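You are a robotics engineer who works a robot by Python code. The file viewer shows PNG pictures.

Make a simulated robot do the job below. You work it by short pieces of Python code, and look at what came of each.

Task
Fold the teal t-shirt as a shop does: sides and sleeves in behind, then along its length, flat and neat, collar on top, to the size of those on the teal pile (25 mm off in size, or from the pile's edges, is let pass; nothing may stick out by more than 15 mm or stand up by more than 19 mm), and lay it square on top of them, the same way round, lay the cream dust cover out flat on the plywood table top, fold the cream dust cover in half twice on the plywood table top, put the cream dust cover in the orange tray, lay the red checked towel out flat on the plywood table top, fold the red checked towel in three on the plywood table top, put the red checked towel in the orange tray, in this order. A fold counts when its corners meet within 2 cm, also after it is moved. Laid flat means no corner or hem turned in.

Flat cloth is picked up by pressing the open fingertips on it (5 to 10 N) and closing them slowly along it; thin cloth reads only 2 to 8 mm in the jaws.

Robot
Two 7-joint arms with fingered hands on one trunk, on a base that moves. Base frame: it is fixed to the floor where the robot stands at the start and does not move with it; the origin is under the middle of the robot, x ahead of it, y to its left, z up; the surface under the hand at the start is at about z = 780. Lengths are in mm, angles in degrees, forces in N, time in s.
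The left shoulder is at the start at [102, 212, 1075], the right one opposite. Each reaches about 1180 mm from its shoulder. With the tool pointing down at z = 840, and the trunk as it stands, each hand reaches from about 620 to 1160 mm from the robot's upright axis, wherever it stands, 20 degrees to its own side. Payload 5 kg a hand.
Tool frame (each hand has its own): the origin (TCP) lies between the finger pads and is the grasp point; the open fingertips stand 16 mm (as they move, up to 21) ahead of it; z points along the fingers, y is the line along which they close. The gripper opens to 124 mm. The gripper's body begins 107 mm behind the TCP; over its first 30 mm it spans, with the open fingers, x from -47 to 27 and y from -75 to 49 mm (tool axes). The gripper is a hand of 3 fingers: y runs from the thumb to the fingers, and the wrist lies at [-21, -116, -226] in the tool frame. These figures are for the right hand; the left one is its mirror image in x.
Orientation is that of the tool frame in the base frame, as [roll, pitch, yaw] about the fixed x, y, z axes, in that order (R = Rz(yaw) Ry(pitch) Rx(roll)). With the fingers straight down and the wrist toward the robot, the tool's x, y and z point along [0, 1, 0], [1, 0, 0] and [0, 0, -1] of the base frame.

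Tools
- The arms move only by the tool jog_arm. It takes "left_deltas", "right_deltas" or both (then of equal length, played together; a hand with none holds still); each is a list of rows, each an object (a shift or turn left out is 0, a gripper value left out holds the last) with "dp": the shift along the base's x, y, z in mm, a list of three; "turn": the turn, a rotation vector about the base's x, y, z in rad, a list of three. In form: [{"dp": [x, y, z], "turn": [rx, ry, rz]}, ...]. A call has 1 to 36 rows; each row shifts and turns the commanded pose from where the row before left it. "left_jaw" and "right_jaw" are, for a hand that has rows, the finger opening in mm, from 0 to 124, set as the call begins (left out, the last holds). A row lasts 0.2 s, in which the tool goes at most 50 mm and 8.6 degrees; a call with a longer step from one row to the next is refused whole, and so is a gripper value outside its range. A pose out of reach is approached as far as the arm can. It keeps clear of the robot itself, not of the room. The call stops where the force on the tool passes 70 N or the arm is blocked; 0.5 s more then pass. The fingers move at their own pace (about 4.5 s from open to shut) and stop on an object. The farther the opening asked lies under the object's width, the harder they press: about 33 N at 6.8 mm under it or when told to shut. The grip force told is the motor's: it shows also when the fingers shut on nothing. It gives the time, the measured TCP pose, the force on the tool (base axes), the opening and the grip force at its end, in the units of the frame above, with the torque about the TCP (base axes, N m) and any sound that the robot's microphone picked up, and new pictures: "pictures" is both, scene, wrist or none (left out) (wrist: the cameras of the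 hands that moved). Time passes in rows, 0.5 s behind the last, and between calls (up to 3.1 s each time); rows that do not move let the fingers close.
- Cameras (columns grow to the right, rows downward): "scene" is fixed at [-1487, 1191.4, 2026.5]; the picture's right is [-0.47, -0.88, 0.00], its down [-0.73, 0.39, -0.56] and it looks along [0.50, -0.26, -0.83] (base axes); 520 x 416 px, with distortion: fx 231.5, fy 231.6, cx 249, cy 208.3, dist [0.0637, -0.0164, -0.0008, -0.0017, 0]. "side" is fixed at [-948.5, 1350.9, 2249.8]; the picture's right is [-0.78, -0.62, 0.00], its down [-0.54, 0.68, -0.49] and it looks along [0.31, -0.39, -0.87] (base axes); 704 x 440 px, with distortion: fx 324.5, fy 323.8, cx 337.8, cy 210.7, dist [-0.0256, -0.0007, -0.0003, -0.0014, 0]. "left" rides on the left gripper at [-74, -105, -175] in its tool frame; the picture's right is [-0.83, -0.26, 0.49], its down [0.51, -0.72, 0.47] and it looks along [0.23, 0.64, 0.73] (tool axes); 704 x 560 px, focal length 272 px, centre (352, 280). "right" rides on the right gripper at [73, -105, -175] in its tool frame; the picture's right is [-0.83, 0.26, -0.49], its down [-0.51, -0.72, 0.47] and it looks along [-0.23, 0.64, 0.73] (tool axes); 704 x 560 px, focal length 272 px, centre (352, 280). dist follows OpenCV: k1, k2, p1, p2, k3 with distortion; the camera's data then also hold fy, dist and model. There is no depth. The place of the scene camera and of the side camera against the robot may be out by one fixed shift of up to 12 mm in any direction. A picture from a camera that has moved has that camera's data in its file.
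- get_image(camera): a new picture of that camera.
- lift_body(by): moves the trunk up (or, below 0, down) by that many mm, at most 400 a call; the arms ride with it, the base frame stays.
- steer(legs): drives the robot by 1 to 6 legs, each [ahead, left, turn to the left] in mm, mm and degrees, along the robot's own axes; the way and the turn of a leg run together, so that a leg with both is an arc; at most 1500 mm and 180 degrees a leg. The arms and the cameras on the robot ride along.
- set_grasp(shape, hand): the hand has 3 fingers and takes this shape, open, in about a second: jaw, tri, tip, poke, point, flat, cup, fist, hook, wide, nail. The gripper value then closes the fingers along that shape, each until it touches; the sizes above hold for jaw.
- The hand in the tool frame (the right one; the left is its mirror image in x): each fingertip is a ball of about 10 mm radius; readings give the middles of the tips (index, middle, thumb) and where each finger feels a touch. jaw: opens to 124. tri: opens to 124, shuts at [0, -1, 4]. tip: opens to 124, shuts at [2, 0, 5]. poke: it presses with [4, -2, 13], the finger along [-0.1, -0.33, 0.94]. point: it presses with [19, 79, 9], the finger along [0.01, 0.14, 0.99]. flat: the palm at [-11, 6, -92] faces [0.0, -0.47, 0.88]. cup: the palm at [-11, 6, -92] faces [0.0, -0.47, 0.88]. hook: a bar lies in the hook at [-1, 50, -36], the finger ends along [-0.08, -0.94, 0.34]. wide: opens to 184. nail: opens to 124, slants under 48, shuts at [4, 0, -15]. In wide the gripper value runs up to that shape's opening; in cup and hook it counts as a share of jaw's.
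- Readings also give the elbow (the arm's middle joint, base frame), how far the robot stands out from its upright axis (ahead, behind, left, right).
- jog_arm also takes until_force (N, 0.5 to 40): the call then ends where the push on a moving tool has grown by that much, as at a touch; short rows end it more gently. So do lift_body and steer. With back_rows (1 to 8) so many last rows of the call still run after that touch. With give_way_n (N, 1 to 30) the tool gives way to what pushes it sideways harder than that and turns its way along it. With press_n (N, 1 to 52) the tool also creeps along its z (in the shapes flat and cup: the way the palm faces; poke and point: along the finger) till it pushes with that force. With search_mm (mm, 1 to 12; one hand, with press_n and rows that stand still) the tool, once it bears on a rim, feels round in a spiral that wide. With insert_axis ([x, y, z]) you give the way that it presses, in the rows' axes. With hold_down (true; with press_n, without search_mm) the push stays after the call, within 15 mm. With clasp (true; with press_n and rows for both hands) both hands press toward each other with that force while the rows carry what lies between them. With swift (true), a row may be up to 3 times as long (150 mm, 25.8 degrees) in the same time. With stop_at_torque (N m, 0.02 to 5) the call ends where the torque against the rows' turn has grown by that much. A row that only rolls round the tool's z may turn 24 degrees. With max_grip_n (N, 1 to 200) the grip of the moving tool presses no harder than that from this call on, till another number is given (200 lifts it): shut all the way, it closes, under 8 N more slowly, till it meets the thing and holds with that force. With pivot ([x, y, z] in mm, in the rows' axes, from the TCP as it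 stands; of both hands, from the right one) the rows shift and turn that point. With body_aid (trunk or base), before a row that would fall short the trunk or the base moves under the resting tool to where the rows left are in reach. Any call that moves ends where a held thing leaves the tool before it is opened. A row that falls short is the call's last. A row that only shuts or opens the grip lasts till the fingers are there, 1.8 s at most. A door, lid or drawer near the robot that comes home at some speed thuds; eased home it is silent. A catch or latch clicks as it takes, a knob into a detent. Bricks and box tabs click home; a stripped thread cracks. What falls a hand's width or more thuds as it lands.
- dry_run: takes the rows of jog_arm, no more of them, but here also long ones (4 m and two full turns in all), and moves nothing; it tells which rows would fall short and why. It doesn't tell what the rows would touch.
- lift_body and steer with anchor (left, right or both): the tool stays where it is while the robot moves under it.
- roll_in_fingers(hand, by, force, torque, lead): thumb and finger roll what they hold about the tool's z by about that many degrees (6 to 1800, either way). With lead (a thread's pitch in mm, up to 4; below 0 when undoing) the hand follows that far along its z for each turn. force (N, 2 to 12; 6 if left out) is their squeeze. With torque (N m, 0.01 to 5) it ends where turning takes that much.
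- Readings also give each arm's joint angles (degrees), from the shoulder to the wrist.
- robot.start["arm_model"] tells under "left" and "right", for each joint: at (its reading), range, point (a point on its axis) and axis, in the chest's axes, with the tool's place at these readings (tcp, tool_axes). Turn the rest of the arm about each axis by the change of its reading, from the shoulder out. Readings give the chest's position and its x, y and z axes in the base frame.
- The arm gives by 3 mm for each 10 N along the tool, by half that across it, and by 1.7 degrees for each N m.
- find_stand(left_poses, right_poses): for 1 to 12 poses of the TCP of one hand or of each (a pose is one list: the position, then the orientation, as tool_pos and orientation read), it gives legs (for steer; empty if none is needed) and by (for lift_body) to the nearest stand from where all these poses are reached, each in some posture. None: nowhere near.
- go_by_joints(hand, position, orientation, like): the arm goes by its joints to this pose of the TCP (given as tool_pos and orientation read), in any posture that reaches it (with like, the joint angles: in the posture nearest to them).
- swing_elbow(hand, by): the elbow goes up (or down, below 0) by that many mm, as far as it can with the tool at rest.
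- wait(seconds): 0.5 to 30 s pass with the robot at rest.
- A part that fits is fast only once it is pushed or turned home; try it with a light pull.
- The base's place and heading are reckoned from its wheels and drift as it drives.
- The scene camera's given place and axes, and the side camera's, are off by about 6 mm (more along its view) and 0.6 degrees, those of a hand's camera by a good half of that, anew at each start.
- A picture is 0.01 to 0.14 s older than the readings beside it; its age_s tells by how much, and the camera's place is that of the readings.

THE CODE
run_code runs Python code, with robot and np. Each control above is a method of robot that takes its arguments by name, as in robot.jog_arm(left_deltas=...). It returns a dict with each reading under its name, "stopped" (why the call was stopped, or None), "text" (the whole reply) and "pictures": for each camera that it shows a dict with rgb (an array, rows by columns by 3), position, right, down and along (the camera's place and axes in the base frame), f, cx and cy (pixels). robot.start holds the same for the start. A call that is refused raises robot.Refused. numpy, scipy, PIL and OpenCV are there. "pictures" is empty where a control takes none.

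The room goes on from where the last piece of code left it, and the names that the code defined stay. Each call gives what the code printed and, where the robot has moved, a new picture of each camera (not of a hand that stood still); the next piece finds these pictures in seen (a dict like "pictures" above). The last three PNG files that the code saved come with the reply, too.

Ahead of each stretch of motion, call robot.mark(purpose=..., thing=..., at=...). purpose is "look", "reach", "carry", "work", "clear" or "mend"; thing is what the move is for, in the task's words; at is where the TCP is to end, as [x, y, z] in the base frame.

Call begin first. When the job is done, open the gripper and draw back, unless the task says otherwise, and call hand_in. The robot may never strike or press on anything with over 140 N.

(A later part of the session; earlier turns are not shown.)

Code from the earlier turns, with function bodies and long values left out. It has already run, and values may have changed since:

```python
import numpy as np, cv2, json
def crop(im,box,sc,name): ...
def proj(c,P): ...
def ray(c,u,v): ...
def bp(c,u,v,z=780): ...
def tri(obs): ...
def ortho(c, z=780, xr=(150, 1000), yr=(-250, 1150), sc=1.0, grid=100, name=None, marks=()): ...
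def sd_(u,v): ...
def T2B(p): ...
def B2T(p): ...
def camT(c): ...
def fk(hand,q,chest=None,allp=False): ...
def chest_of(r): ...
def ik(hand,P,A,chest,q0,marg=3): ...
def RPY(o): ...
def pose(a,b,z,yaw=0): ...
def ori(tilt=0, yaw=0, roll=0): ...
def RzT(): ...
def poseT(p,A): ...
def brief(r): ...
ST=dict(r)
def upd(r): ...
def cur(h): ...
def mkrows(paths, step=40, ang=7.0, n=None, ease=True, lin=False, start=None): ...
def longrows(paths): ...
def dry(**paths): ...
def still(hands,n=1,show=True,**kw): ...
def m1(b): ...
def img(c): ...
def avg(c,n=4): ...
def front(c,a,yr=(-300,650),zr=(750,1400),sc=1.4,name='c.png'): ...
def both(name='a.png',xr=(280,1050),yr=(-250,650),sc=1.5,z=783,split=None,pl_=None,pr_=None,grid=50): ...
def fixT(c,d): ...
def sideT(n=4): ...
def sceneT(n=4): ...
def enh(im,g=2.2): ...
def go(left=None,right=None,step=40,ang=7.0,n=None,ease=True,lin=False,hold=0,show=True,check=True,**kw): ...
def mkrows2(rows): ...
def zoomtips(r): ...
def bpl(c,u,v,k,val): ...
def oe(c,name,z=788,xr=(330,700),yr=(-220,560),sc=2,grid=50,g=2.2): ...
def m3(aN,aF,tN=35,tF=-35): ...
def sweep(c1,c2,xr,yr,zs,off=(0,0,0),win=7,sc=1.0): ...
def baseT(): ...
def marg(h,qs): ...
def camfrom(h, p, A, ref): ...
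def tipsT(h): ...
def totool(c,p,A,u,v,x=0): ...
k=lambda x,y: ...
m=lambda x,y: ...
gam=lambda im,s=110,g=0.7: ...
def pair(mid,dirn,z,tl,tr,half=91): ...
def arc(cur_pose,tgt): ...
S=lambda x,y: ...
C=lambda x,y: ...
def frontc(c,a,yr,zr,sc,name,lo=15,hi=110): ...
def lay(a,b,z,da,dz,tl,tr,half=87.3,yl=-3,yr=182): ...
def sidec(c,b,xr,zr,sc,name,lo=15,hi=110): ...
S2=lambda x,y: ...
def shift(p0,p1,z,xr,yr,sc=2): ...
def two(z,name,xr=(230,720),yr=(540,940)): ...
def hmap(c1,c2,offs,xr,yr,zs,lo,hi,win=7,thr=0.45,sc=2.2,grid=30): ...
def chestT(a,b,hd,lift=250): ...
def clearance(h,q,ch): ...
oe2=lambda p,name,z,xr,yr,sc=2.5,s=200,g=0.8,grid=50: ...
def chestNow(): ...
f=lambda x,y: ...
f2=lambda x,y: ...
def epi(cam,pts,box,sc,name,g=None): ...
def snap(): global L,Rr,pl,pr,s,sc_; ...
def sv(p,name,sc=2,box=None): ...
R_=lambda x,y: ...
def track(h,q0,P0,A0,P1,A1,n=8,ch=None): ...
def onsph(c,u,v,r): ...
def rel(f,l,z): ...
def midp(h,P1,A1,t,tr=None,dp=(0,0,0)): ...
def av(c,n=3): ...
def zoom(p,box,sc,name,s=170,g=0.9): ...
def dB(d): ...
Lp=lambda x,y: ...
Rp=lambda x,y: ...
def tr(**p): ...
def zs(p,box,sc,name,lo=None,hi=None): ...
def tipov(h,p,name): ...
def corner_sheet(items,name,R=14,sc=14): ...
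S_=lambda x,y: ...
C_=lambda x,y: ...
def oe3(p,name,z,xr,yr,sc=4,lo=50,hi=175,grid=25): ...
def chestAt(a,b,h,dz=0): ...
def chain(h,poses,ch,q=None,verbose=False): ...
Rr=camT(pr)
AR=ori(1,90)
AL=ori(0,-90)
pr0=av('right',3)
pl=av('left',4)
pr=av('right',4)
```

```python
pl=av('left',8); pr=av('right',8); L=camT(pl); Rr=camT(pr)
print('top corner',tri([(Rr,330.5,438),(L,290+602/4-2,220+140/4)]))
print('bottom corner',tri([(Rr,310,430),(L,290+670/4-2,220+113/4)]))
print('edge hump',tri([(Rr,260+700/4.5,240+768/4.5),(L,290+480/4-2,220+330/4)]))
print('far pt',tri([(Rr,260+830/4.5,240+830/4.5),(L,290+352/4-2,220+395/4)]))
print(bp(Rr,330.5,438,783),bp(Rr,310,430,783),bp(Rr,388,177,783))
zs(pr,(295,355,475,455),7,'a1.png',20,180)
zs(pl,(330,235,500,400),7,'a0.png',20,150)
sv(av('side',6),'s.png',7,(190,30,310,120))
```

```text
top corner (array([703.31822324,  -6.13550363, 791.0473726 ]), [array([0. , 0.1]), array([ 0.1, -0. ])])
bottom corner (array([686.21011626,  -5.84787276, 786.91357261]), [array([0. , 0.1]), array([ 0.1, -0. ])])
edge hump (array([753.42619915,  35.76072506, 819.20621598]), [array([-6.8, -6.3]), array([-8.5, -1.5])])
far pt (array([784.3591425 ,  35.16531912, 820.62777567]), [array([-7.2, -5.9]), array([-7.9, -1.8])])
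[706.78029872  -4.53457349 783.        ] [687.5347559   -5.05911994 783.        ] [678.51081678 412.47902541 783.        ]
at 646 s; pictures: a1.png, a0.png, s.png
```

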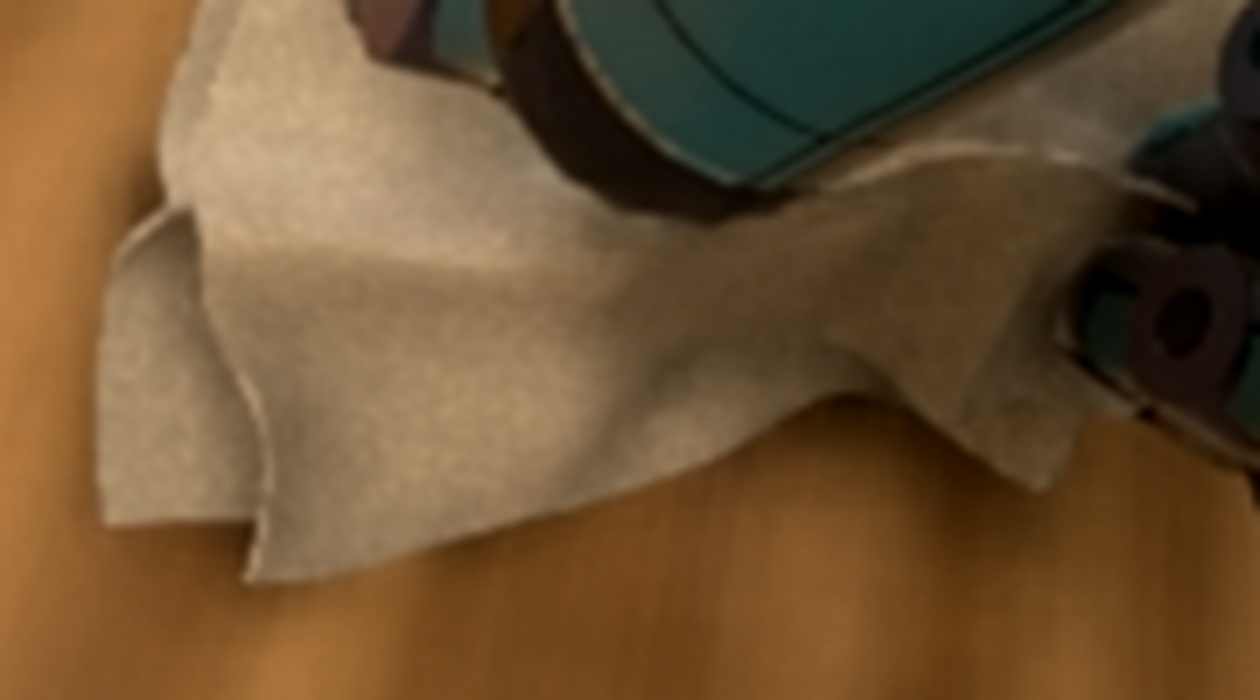

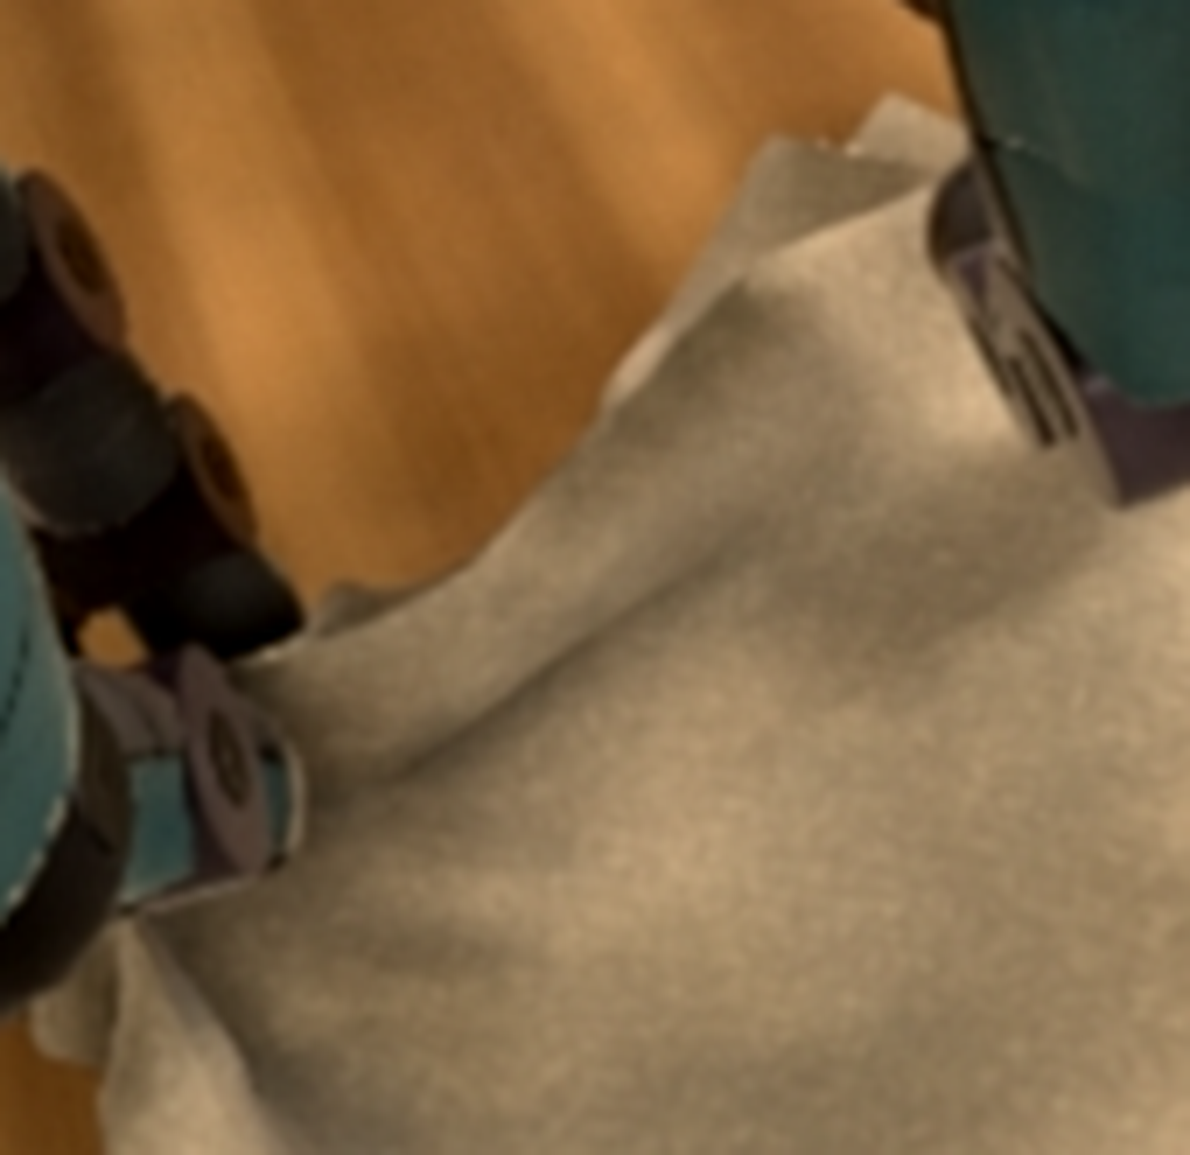

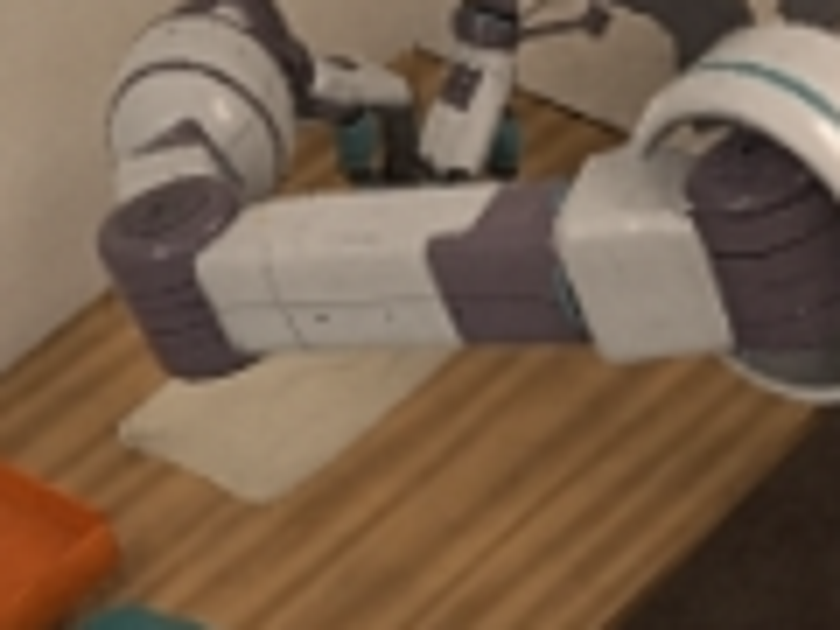

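```python
robot.mark(purpose='mend',thing='cream dust cover',at=[float(x) for x in T2B(np.array([700,30,835.]))])
go(left=[((798,50,825),AL),((802,46,803),AL)],right=[((686,42,842),ori(2,90)),((692,30,838),ori(3,90))],step=14,right_jaw=46,hold=3)
pl=av('left',6); pr=av('right',6); L=camT(pl); Rr=camT(pr)
zs(pr,(260,260,500,480),5,'a1.png',20,180)
zs(pl,(310,220,600,440),4.5,'a0.png',20,160)
```

```text
stopped: None | t 648.2
left T [801.8  45.9 802.9] ori [179.8, 0.2, 6.0] F [0.3, 0.4, 1.1] open 0.0 grip 33.2 q [98.7, 18.8, -90.1, 69.0, 105.5, -52.3, -51.2] elb [ 528.  478. 1120.]
right T [692.2  30.3 838.2] ori [177.4, 0.3, -173.7] F [0.6, 0.0, 0.5] open 44.7 grip 0.0 q [103.1, 49.0, -96.7, 98.0, 111.9, -47.3, -55.6] elb [ 417. -403. 1177.]
at 648 s; pictures: scene, right, left, side, a1.png, a0.png
```

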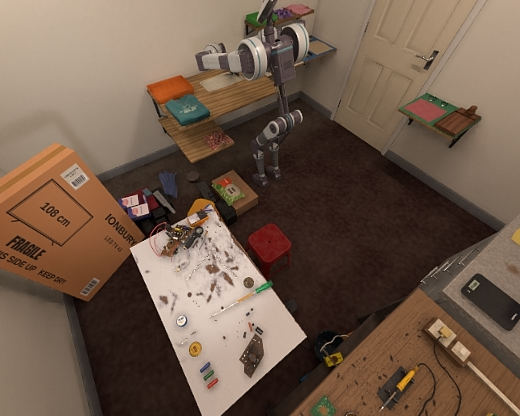

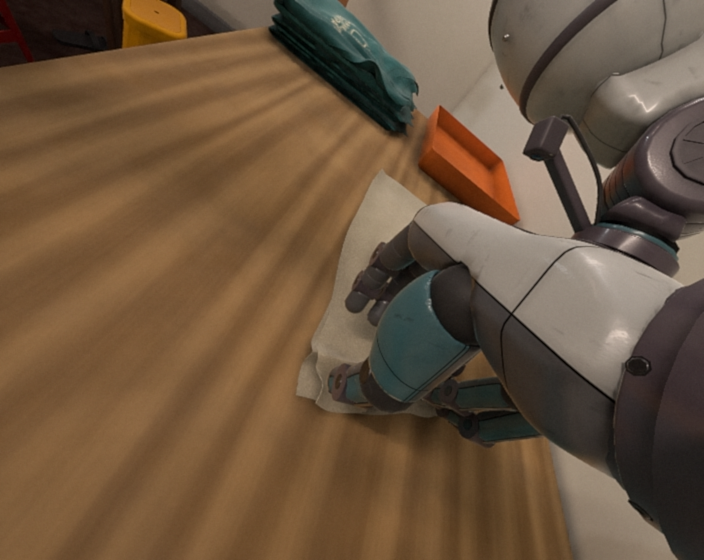

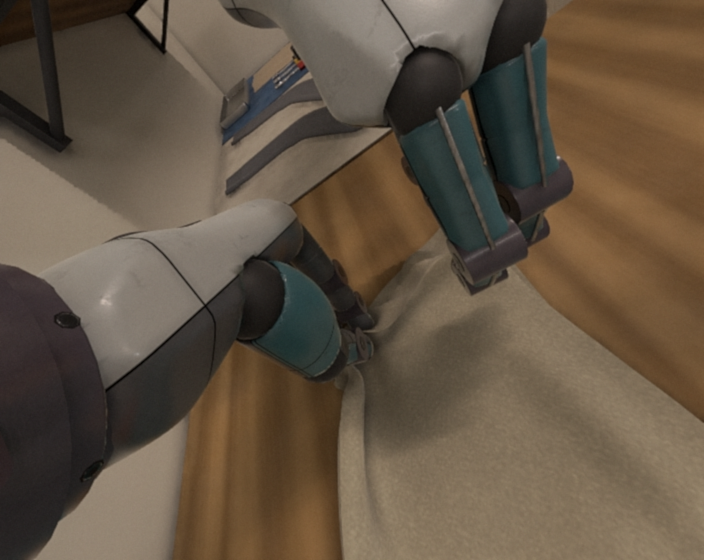

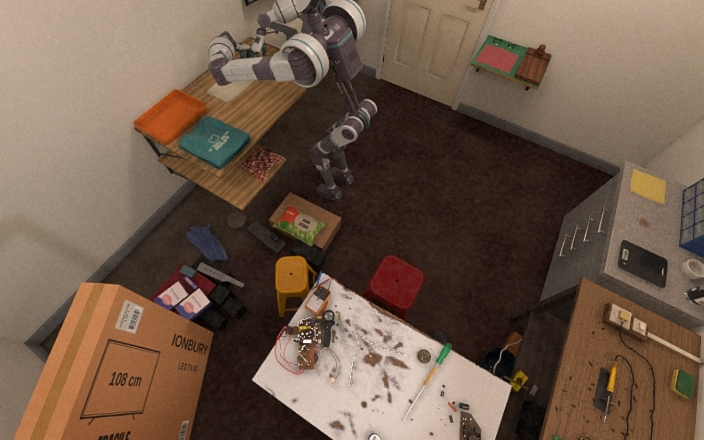

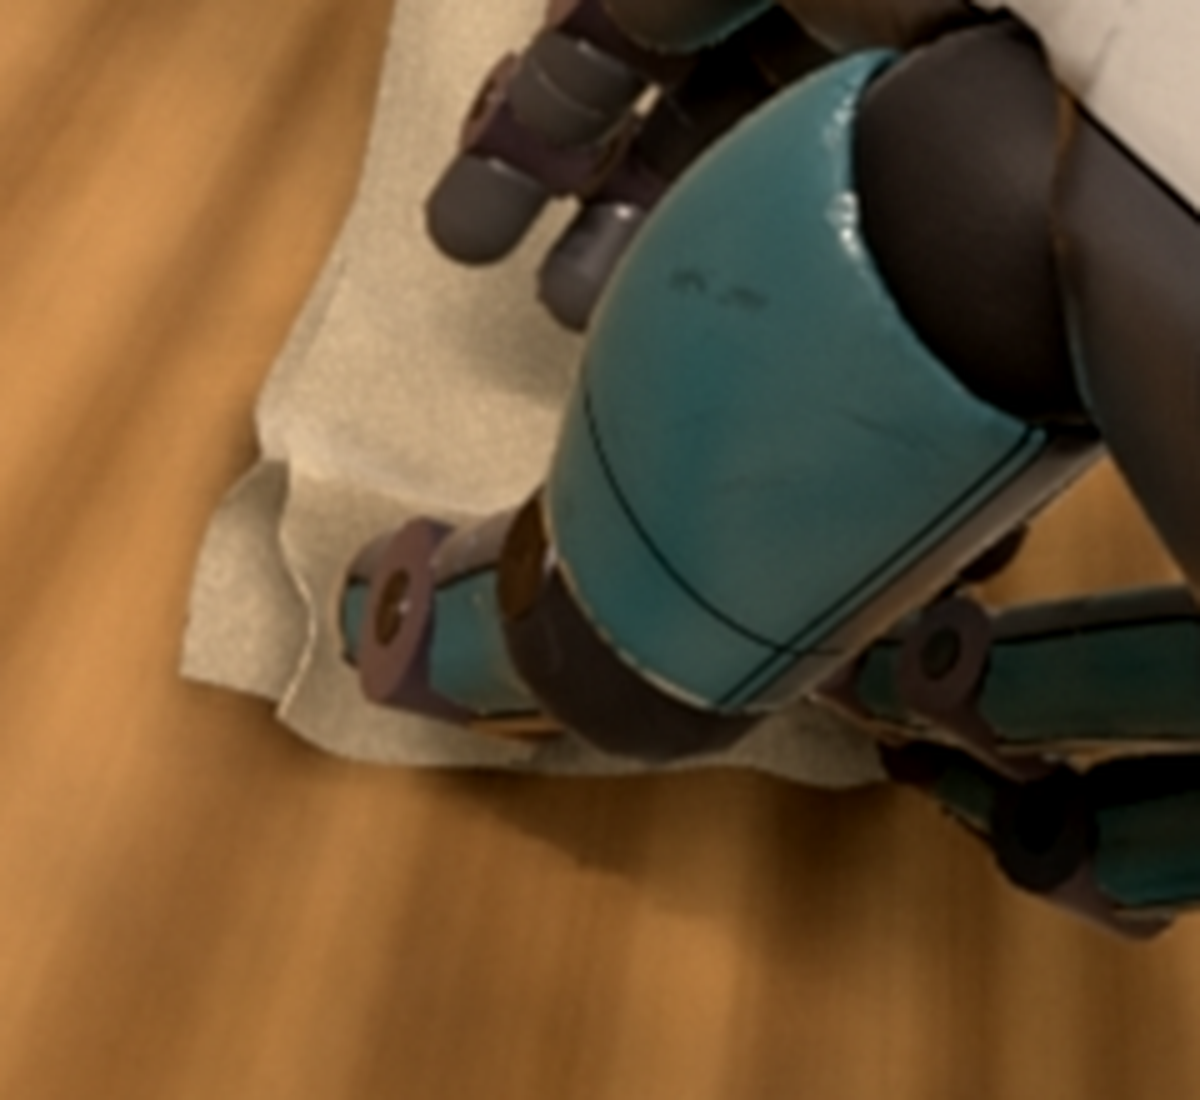

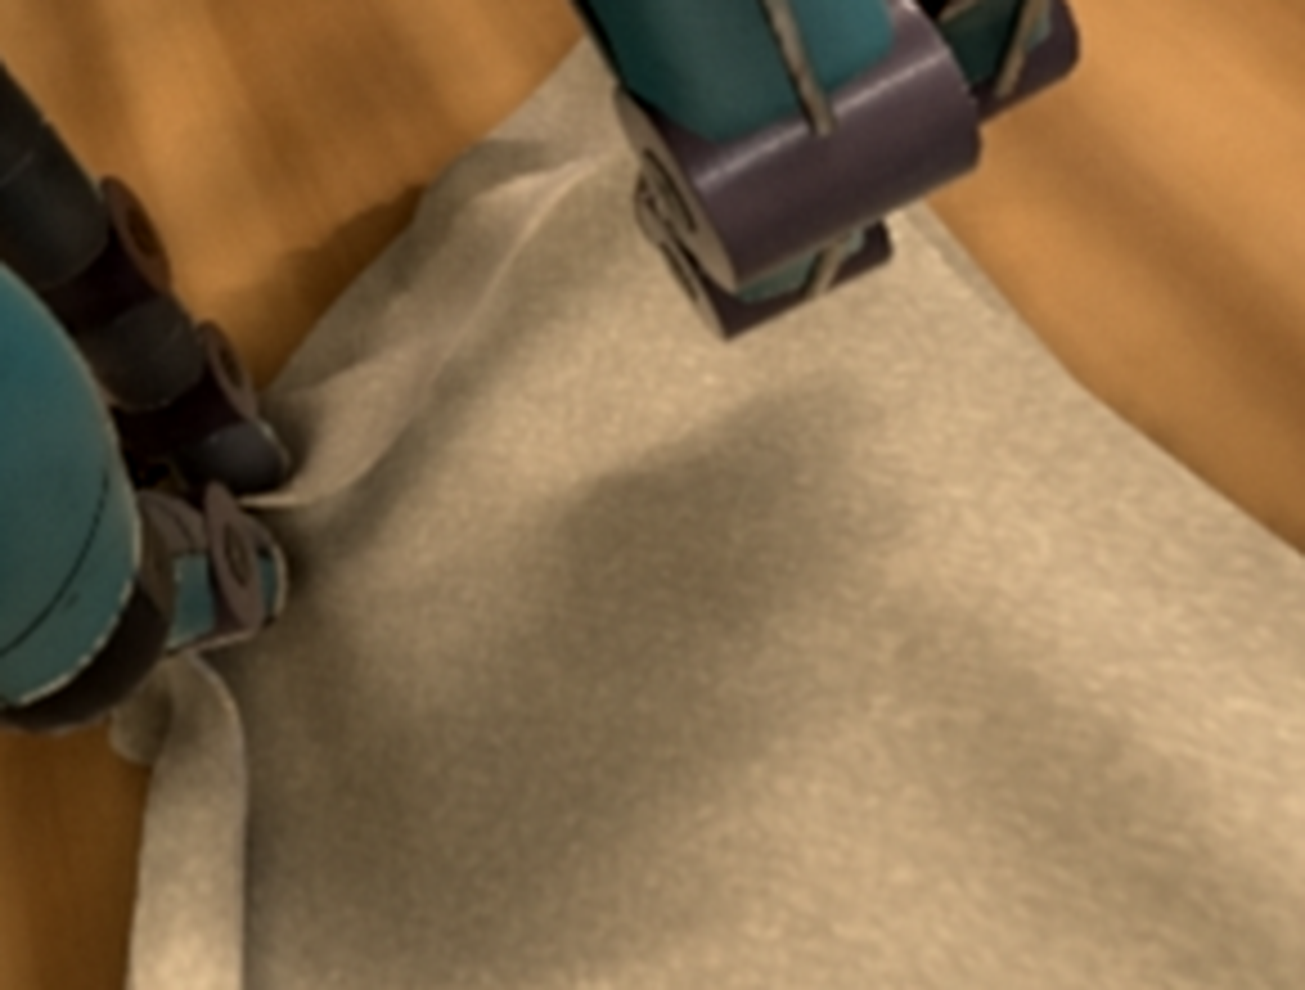

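```python
print(bp(Rr,260+180/5,260+672/5,785),bp(Rr,260+277/5,260+713/5,788))
oe3(pr,'o2.png',787,(640,880),(-50,250),lo=30,hi=190)
oe3(pl,'o1.png',787,(640,880),(-50,250),lo=20,hi=170)
```

```text
[678.39975234 -10.41486715 785.        ] [695.26000523 -10.7648736  788.        ]
at 648 s; pictures: o2.png, o1.png
```

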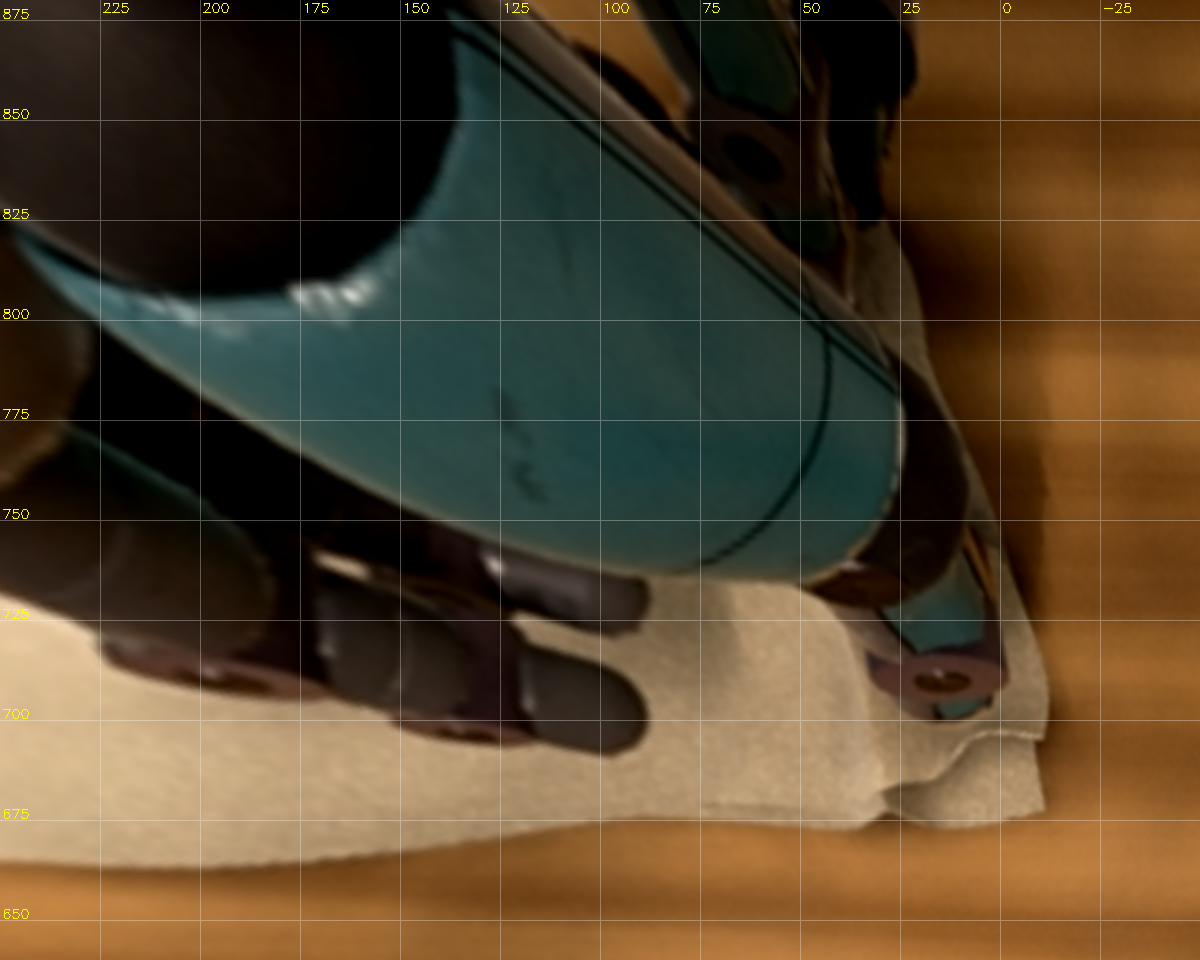

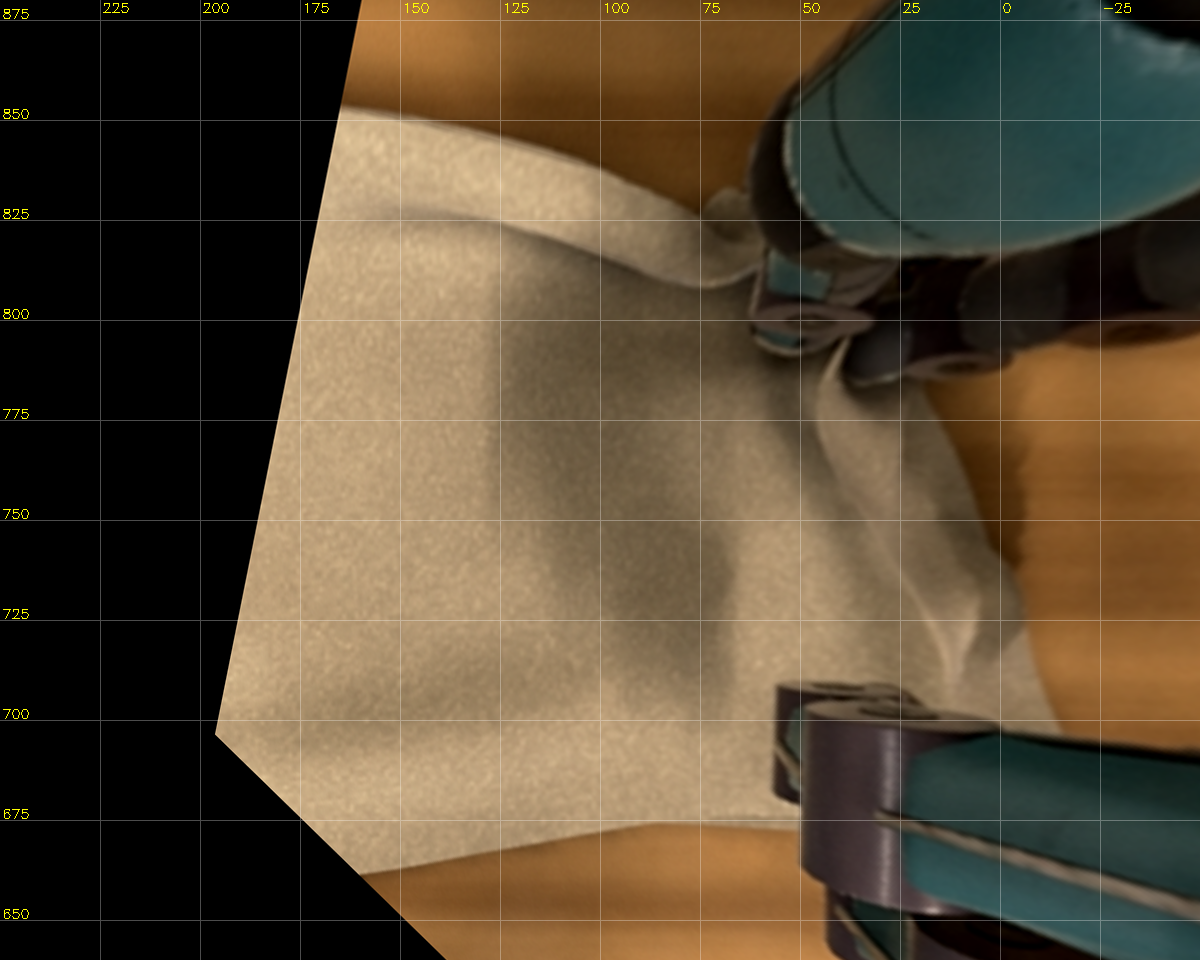

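```python
robot.mark(purpose='mend',thing='cream dust cover',at=[float(x) for x in T2B(np.array([682,22,800.]))])
A=ori(8,90)
go(right=[((706,24,822),A),((708,24,804),A)],step=12,right_jaw=28)
still(['right'],5,press_n=4)
r=upd(robot.jog_arm(right_deltas=[{'dp':dB([-3.6,-0.3,0])}]*7,press_n=4)); brief(r); print(tipsT('right'))
pl=av('left',6); pr=av('right',6); L=camT(pl); Rr=camT(pr)
zs(pr,(260,260,500,480),5,'a1.png',20,180)
zs(pl,(310,200,600,420),4.5,'a0.png',20,160)
oe3(pr,'o2.png',785,(620,860),(-50,250),lo=30,hi=190)
```

```text
stopped: None | t 649.8
left T [801.8  46.1 802.9] ori [179.9, 0.2, 6.1] F [0.0, 0.5, 1.0] open 0.0 grip 33.0 q [98.8, 18.8, -90.1, 69.1, 105.5, -52.4, -51.1] elb [ 527.  478. 1119.]
right T [708.3  23.6 803.6] ori [171.9, -0.1, -173.7] F [0.7, 0.4, 0.4] open 27.0 grip 0.0 q [97.2, 48.4, -93.1, 91.8, 119.6, -46.7, -67.0] elb [ 412. -400. 1144.]
stopped: None | t 651.1
left T [801.5  46.  802.9] ori [179.8, 0.2, 6.0] F [0.5, 0.7, 1.2] open 0.0 grip 32.8 q [98.8, 18.8, -90.1, 69.1, 105.5, -52.4, -51.1] elb [ 527.  478. 1119.]
right T [708.1  23.5 802.3] ori [172.1, 0.0, -173.7] F [0.6, -0.3, 4.4] open 27.3 grip 0.0 q [97.1, 48.4, -93.2, 91.8, 119.3, -46.7, -66.8] elb [ 412. -400. 1143.]
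stopped: None | t 653.0
left T [801.3  45.9 802.8] ori [179.8, 0.2, 6.1] F [-0.4, 0.0, 0.8] open 0.0 grip 32.8 q [98.8, 18.8, -90.1, 69.1, 105.5, -52.4, -51.1] elb [ 527.  478. 1119.]
right T [683.3  22.6 802.8] ori [172.1, 0.1, -173.6] F [2.8, 0.8, 5.3] open 26.7 grip 0.1 q [96.6, 50.6, -93.4, 96.1, 117.2, -45.2, -64.8] elb [ 398. -413. 1145.]
[[ 6.741e+02  4.730e+01  8.019e+02]
 [ 6.996e+02  4.720e+01  8.013e+02]
 [ 6.846e+02 -8.000e-01  7.951e+02]]
at 653 s; pictures: scene, right, side, a1.png, a0.png, o2.png
```

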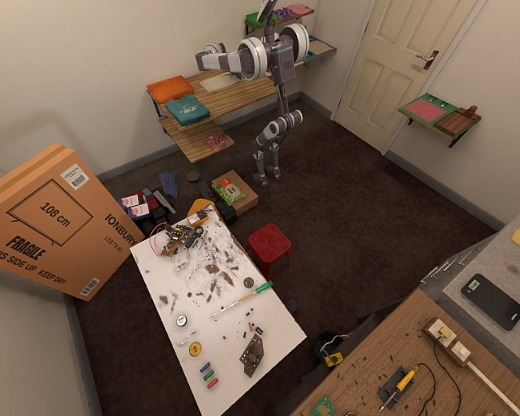

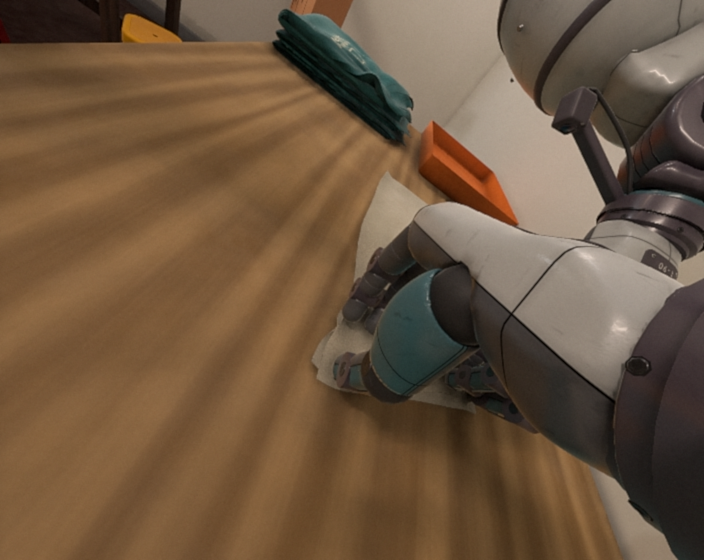

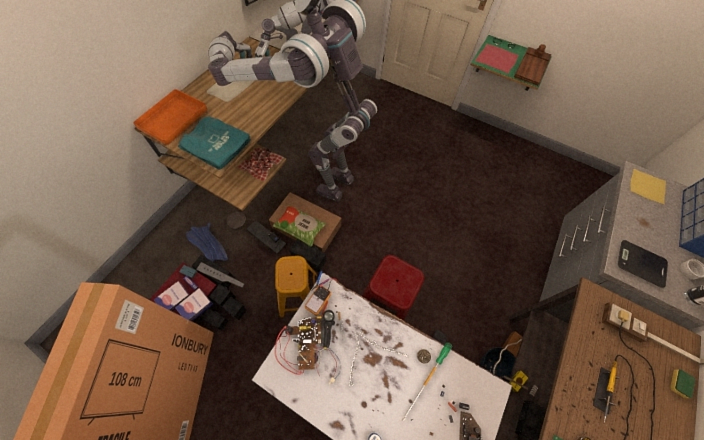

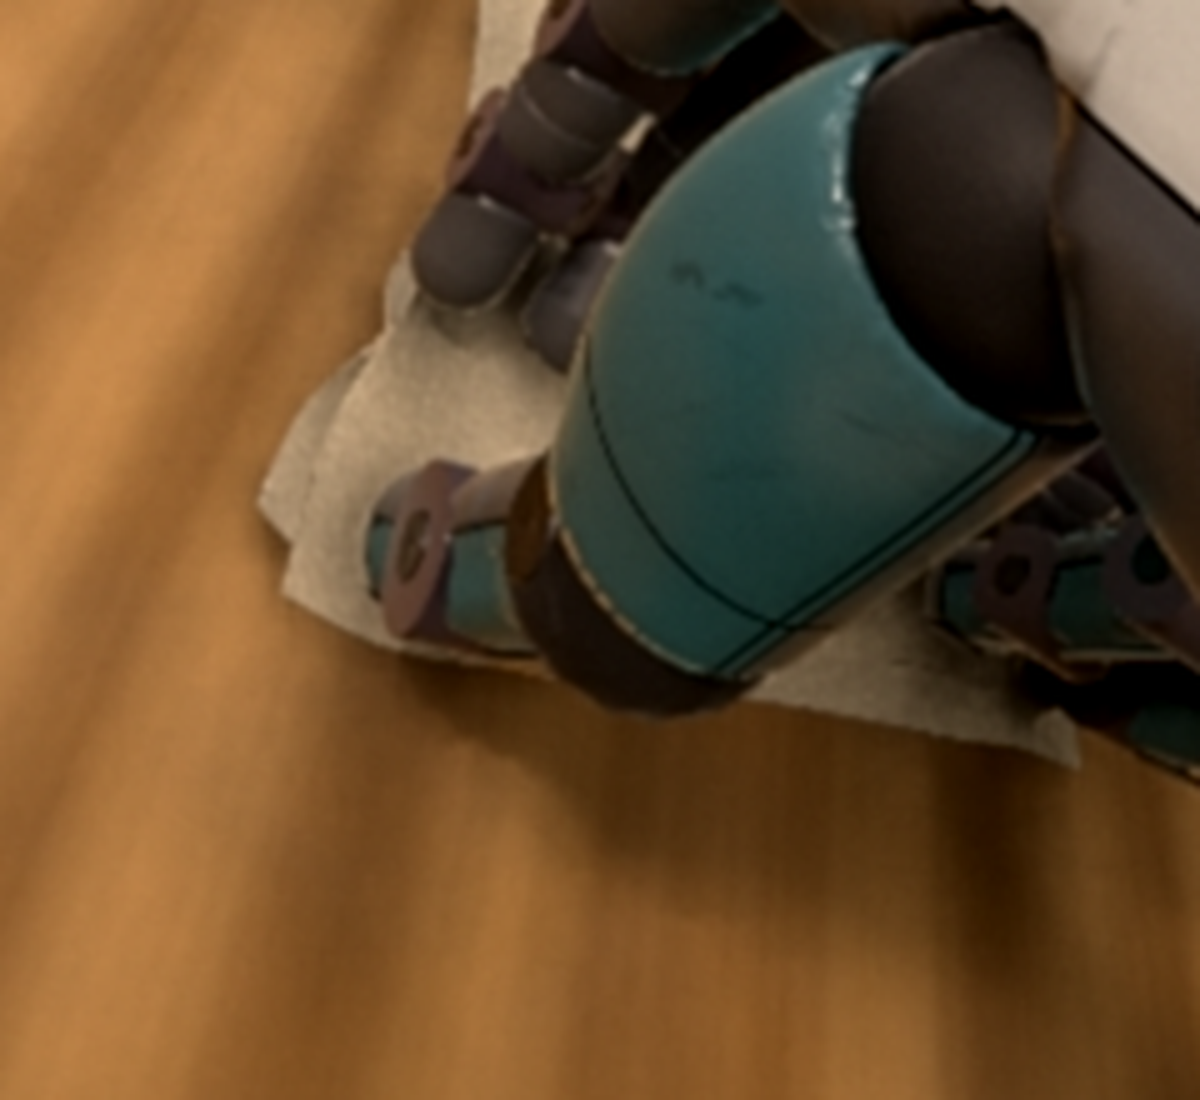

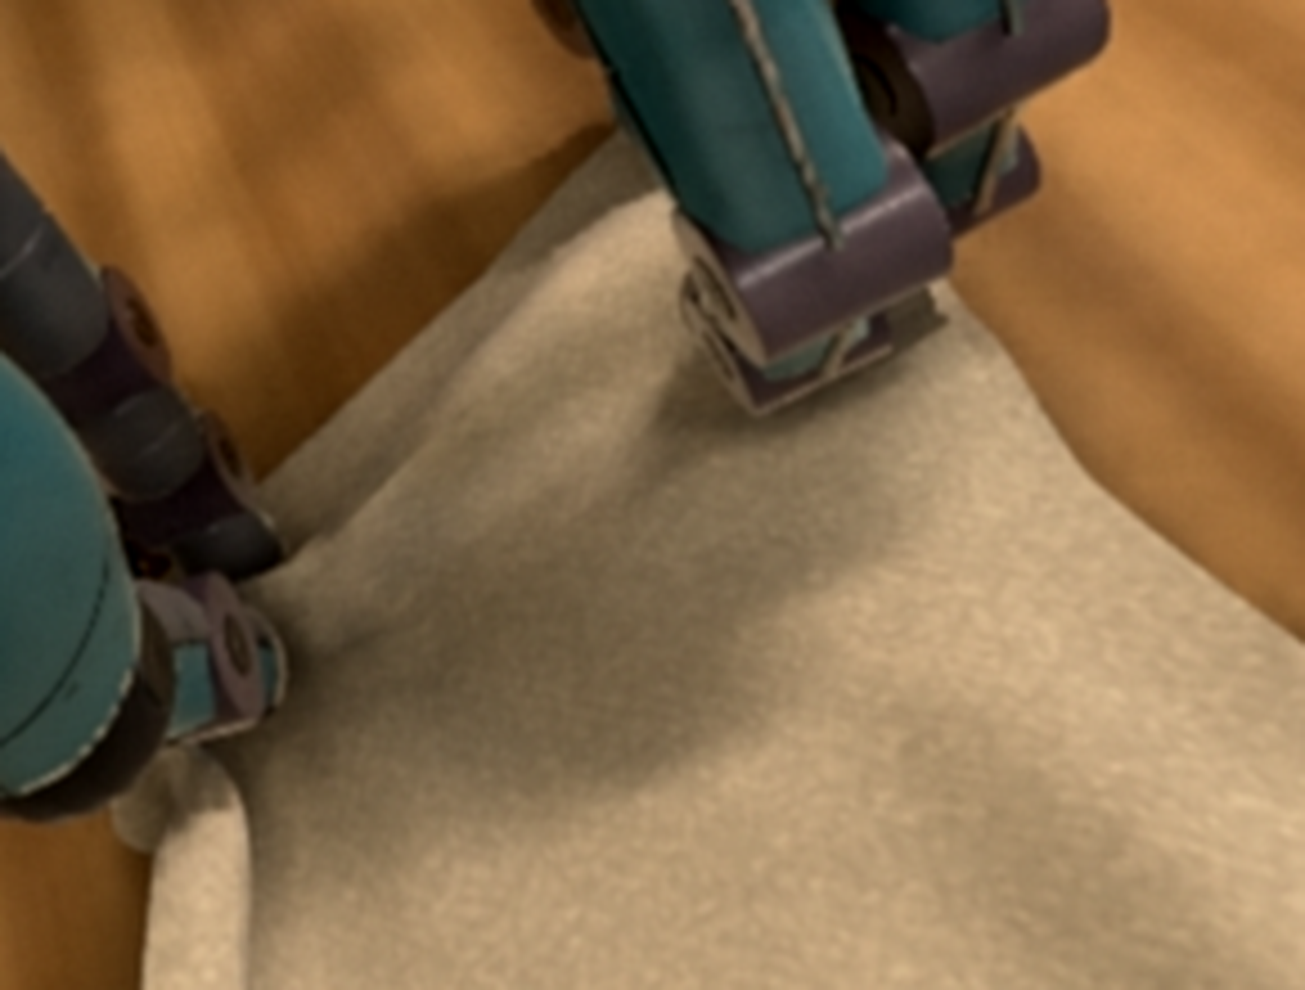

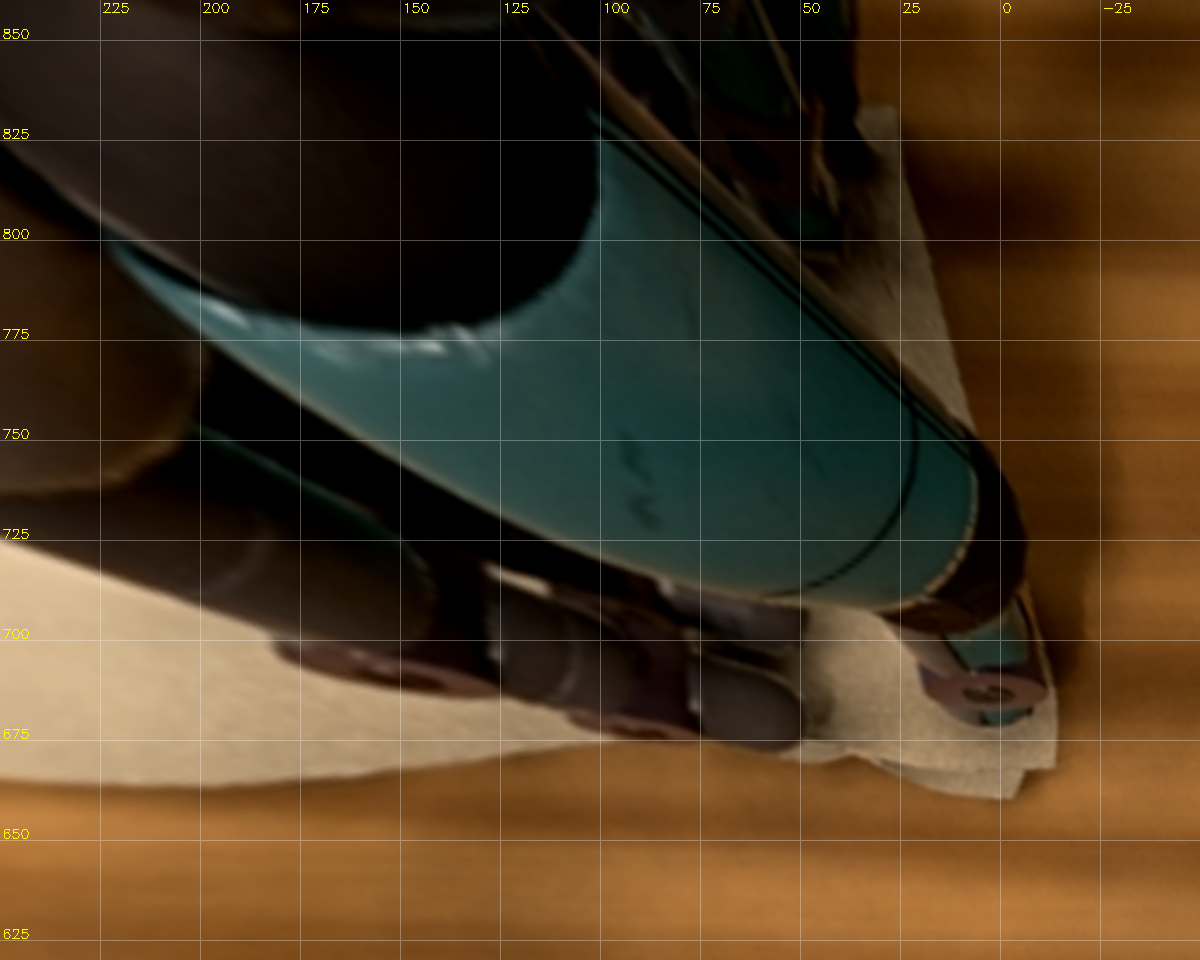

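```python
print(ST['right_wrist_torque'],ST['right_ft_force'],ST['right_fingertips'],[k for k in ST if 'touch' in k or 'feel' in k])
robot.mark(purpose='reach',thing='cream dust cover',at=[float(x) for x in T2B(np.array([683,23,798.]))])
axa=np.array(dB([1,0,0]))
rows=[{'dp':dB([0,0.3,-1.1]),'turn':[float(x) for x in -axa*np.radians(2.1)]}]*3+[{'dp':[0,0,0]}]*5
r=upd(robot.jog_arm(right_deltas=rows,press_n=9)); brief(r); print(tipsT('right'))
print(r['text'])
```

```text
[-0.24, 0.03, 0.13] [2.8, 0.8, 5.3] [[9.2, 24.4, 4.3], [-16.3, 24.2, 4.9], [-1.2, -24.2, 4.4]] ['left_touch', 'right_touch']
stopped: None | t 655.0
left T [801.5  46.  802.8] ori [179.8, 0.2, 6.1] F [-0.6, -0.3, 0.6] open 0.0 grip 32.2 q [98.8, 18.8, -90.1, 69.1, 105.5, -52.4, -51.1] elb [ 527.  478. 1119.]
right T [683.8  24.5 799.5] ori [178.5, 0.0, -173.4] F [1.9, 1.5, 8.9] open 27.3 grip 0.1 q [100.1, 48.6, -96.9, 96.9, 110.1, -46.4, -56.9] elb [ 415. -401. 1159.]
[[ 6.745e+02  4.900e+01  7.958e+02]
 [ 7.000e+02  4.890e+01  7.952e+02]
 [ 6.839e+02 -5.000e-01  7.945e+02]]
clock: 655.0
left_tool_pos: [791.6, 133.7, 802.8]
left_orientation: [179.8, 0.2, 6.1]
left_ft_force: [-0.6, -0.3, 0.6]
left_mean force: [-0.74, -0.26, 0.68]
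left_wrist_torque: [-0.05, 0.06, -0.03]
left_opening: 0.0
left_grasp_force: 32.2
left_shape: jaw
left_fingertips: [[-9.1, 8.1, 5.9], [14.3, 1.9, 2.6], [-0.9, -10.4, 2.9]]
left_joint angles: [98.8, 18.8, -90.1, 69.1, 105.5, -52.4, -51.1]
left_elbow: [471.8, 533.2, 1119.0]
right_tool_pos: [677.0, 99.4, 799.5]
right_orientation: [178.5, 0.0, -173.4]
right_ft_force: [1.9, 1.5, 8.9]
right_mean force: [2.22, 1.23, 8.21]
right_wrist_torque: [-0.25, 0.01, 0.08]
right_opening: 27.3
right_grasp_force: 0.1
right_shape: jaw
right_fingertips: [[9.2, 24.4, 4.3], [-16.3, 24.2, 4.9], [0.0, -25.1, 4.3]]
right_joint angles: [100.1, 48.6, -96.9, 96.9, 110.1, -46.4, -56.9]
right_elbow: [456.2, -353.1, 1159.1]
right joints allow a turn about the tool's z of: [190.0, -110.0]
trunk travel left (down, up): [-449.0, 115.0]
robot x, y, heading: [1.9, 145.2, 6.3]
stands out: [870.0, 260.0, 410.0, 640.0]
chest position: [49.2, 151.7, 1264.0]
chest axes: [[0.8948, 0.1009, -0.4349], [-0.1121, 0.9937, -0.0002], [0.4321, 0.0489, 0.9005]]
stops so far: 1
at 655 s; pictures: scene, right, side
```

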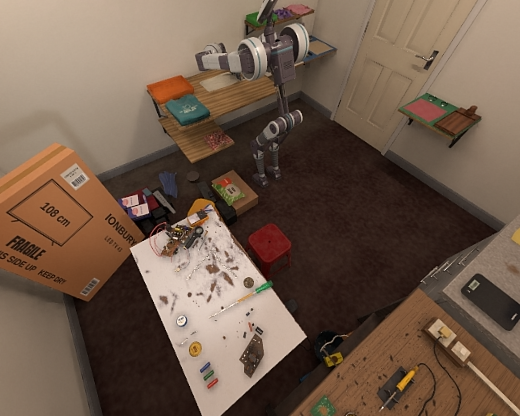

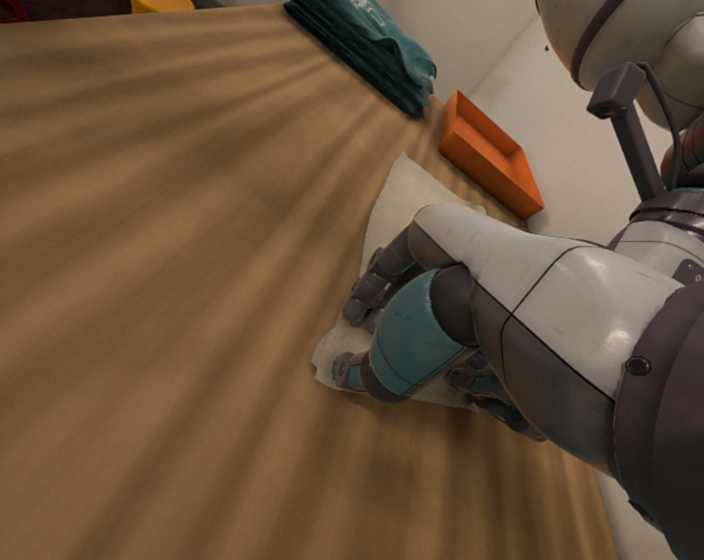

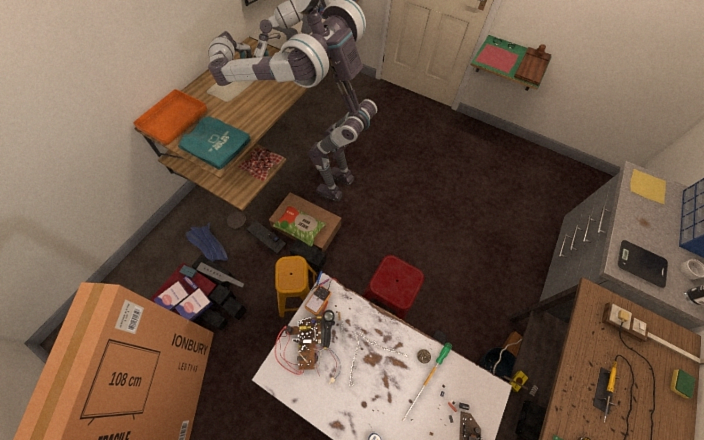

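```python
pr0=av('right',4)
robot.mark(purpose='work',thing='cream dust cover',at=[float(x) for x in T2B(np.array([690,60,850.]))])
r=still(['right'],9,press_n=9,right_jaw=0); print(r['right_fingertips'],r['right_wrist_torque'],r.get('right_touch'))
pl=av('left',6); pr=av('right',6); L=camT(pl); Rr=camT(pr)
zs(pr0,(280,280,440,420),7,'a2.png',20,180)
zs(pr,(280,280,440,420),7,'a1.png',20,180)
zs(pl,(310,200,600,420),4.5,'a0.png',20,160)
```

```text
stopped: None | t 658.2
left T [801.2  45.8 802.7] ori [179.8, 0.2, 6.1] F [-2.2, -1.0, 0.5] open 0.0 grip 32.9 q [98.8, 18.8, -90.1, 69.2, 105.5, -52.3, -51.0] elb [ 527.  478. 1119.]
right T [684.5  23.8 797.4] ori [178.1, 0.2, -173.4] F [4.8, 1.7, 8.8] open 0.0 grip 33.3 q [99.7, 48.7, -96.6, 96.7, 110.4, -46.1, -57.6] elb [ 413. -402. 1157.]
[[8.4, -0.2, 4.3], [-13.4, 4.2, 3.6], [-0.9, -9.8, 1.7]] [-0.03, -0.08, 0.05] None
at 658 s; pictures: scene, right, side, a2.png, a1.png, a0.png
```

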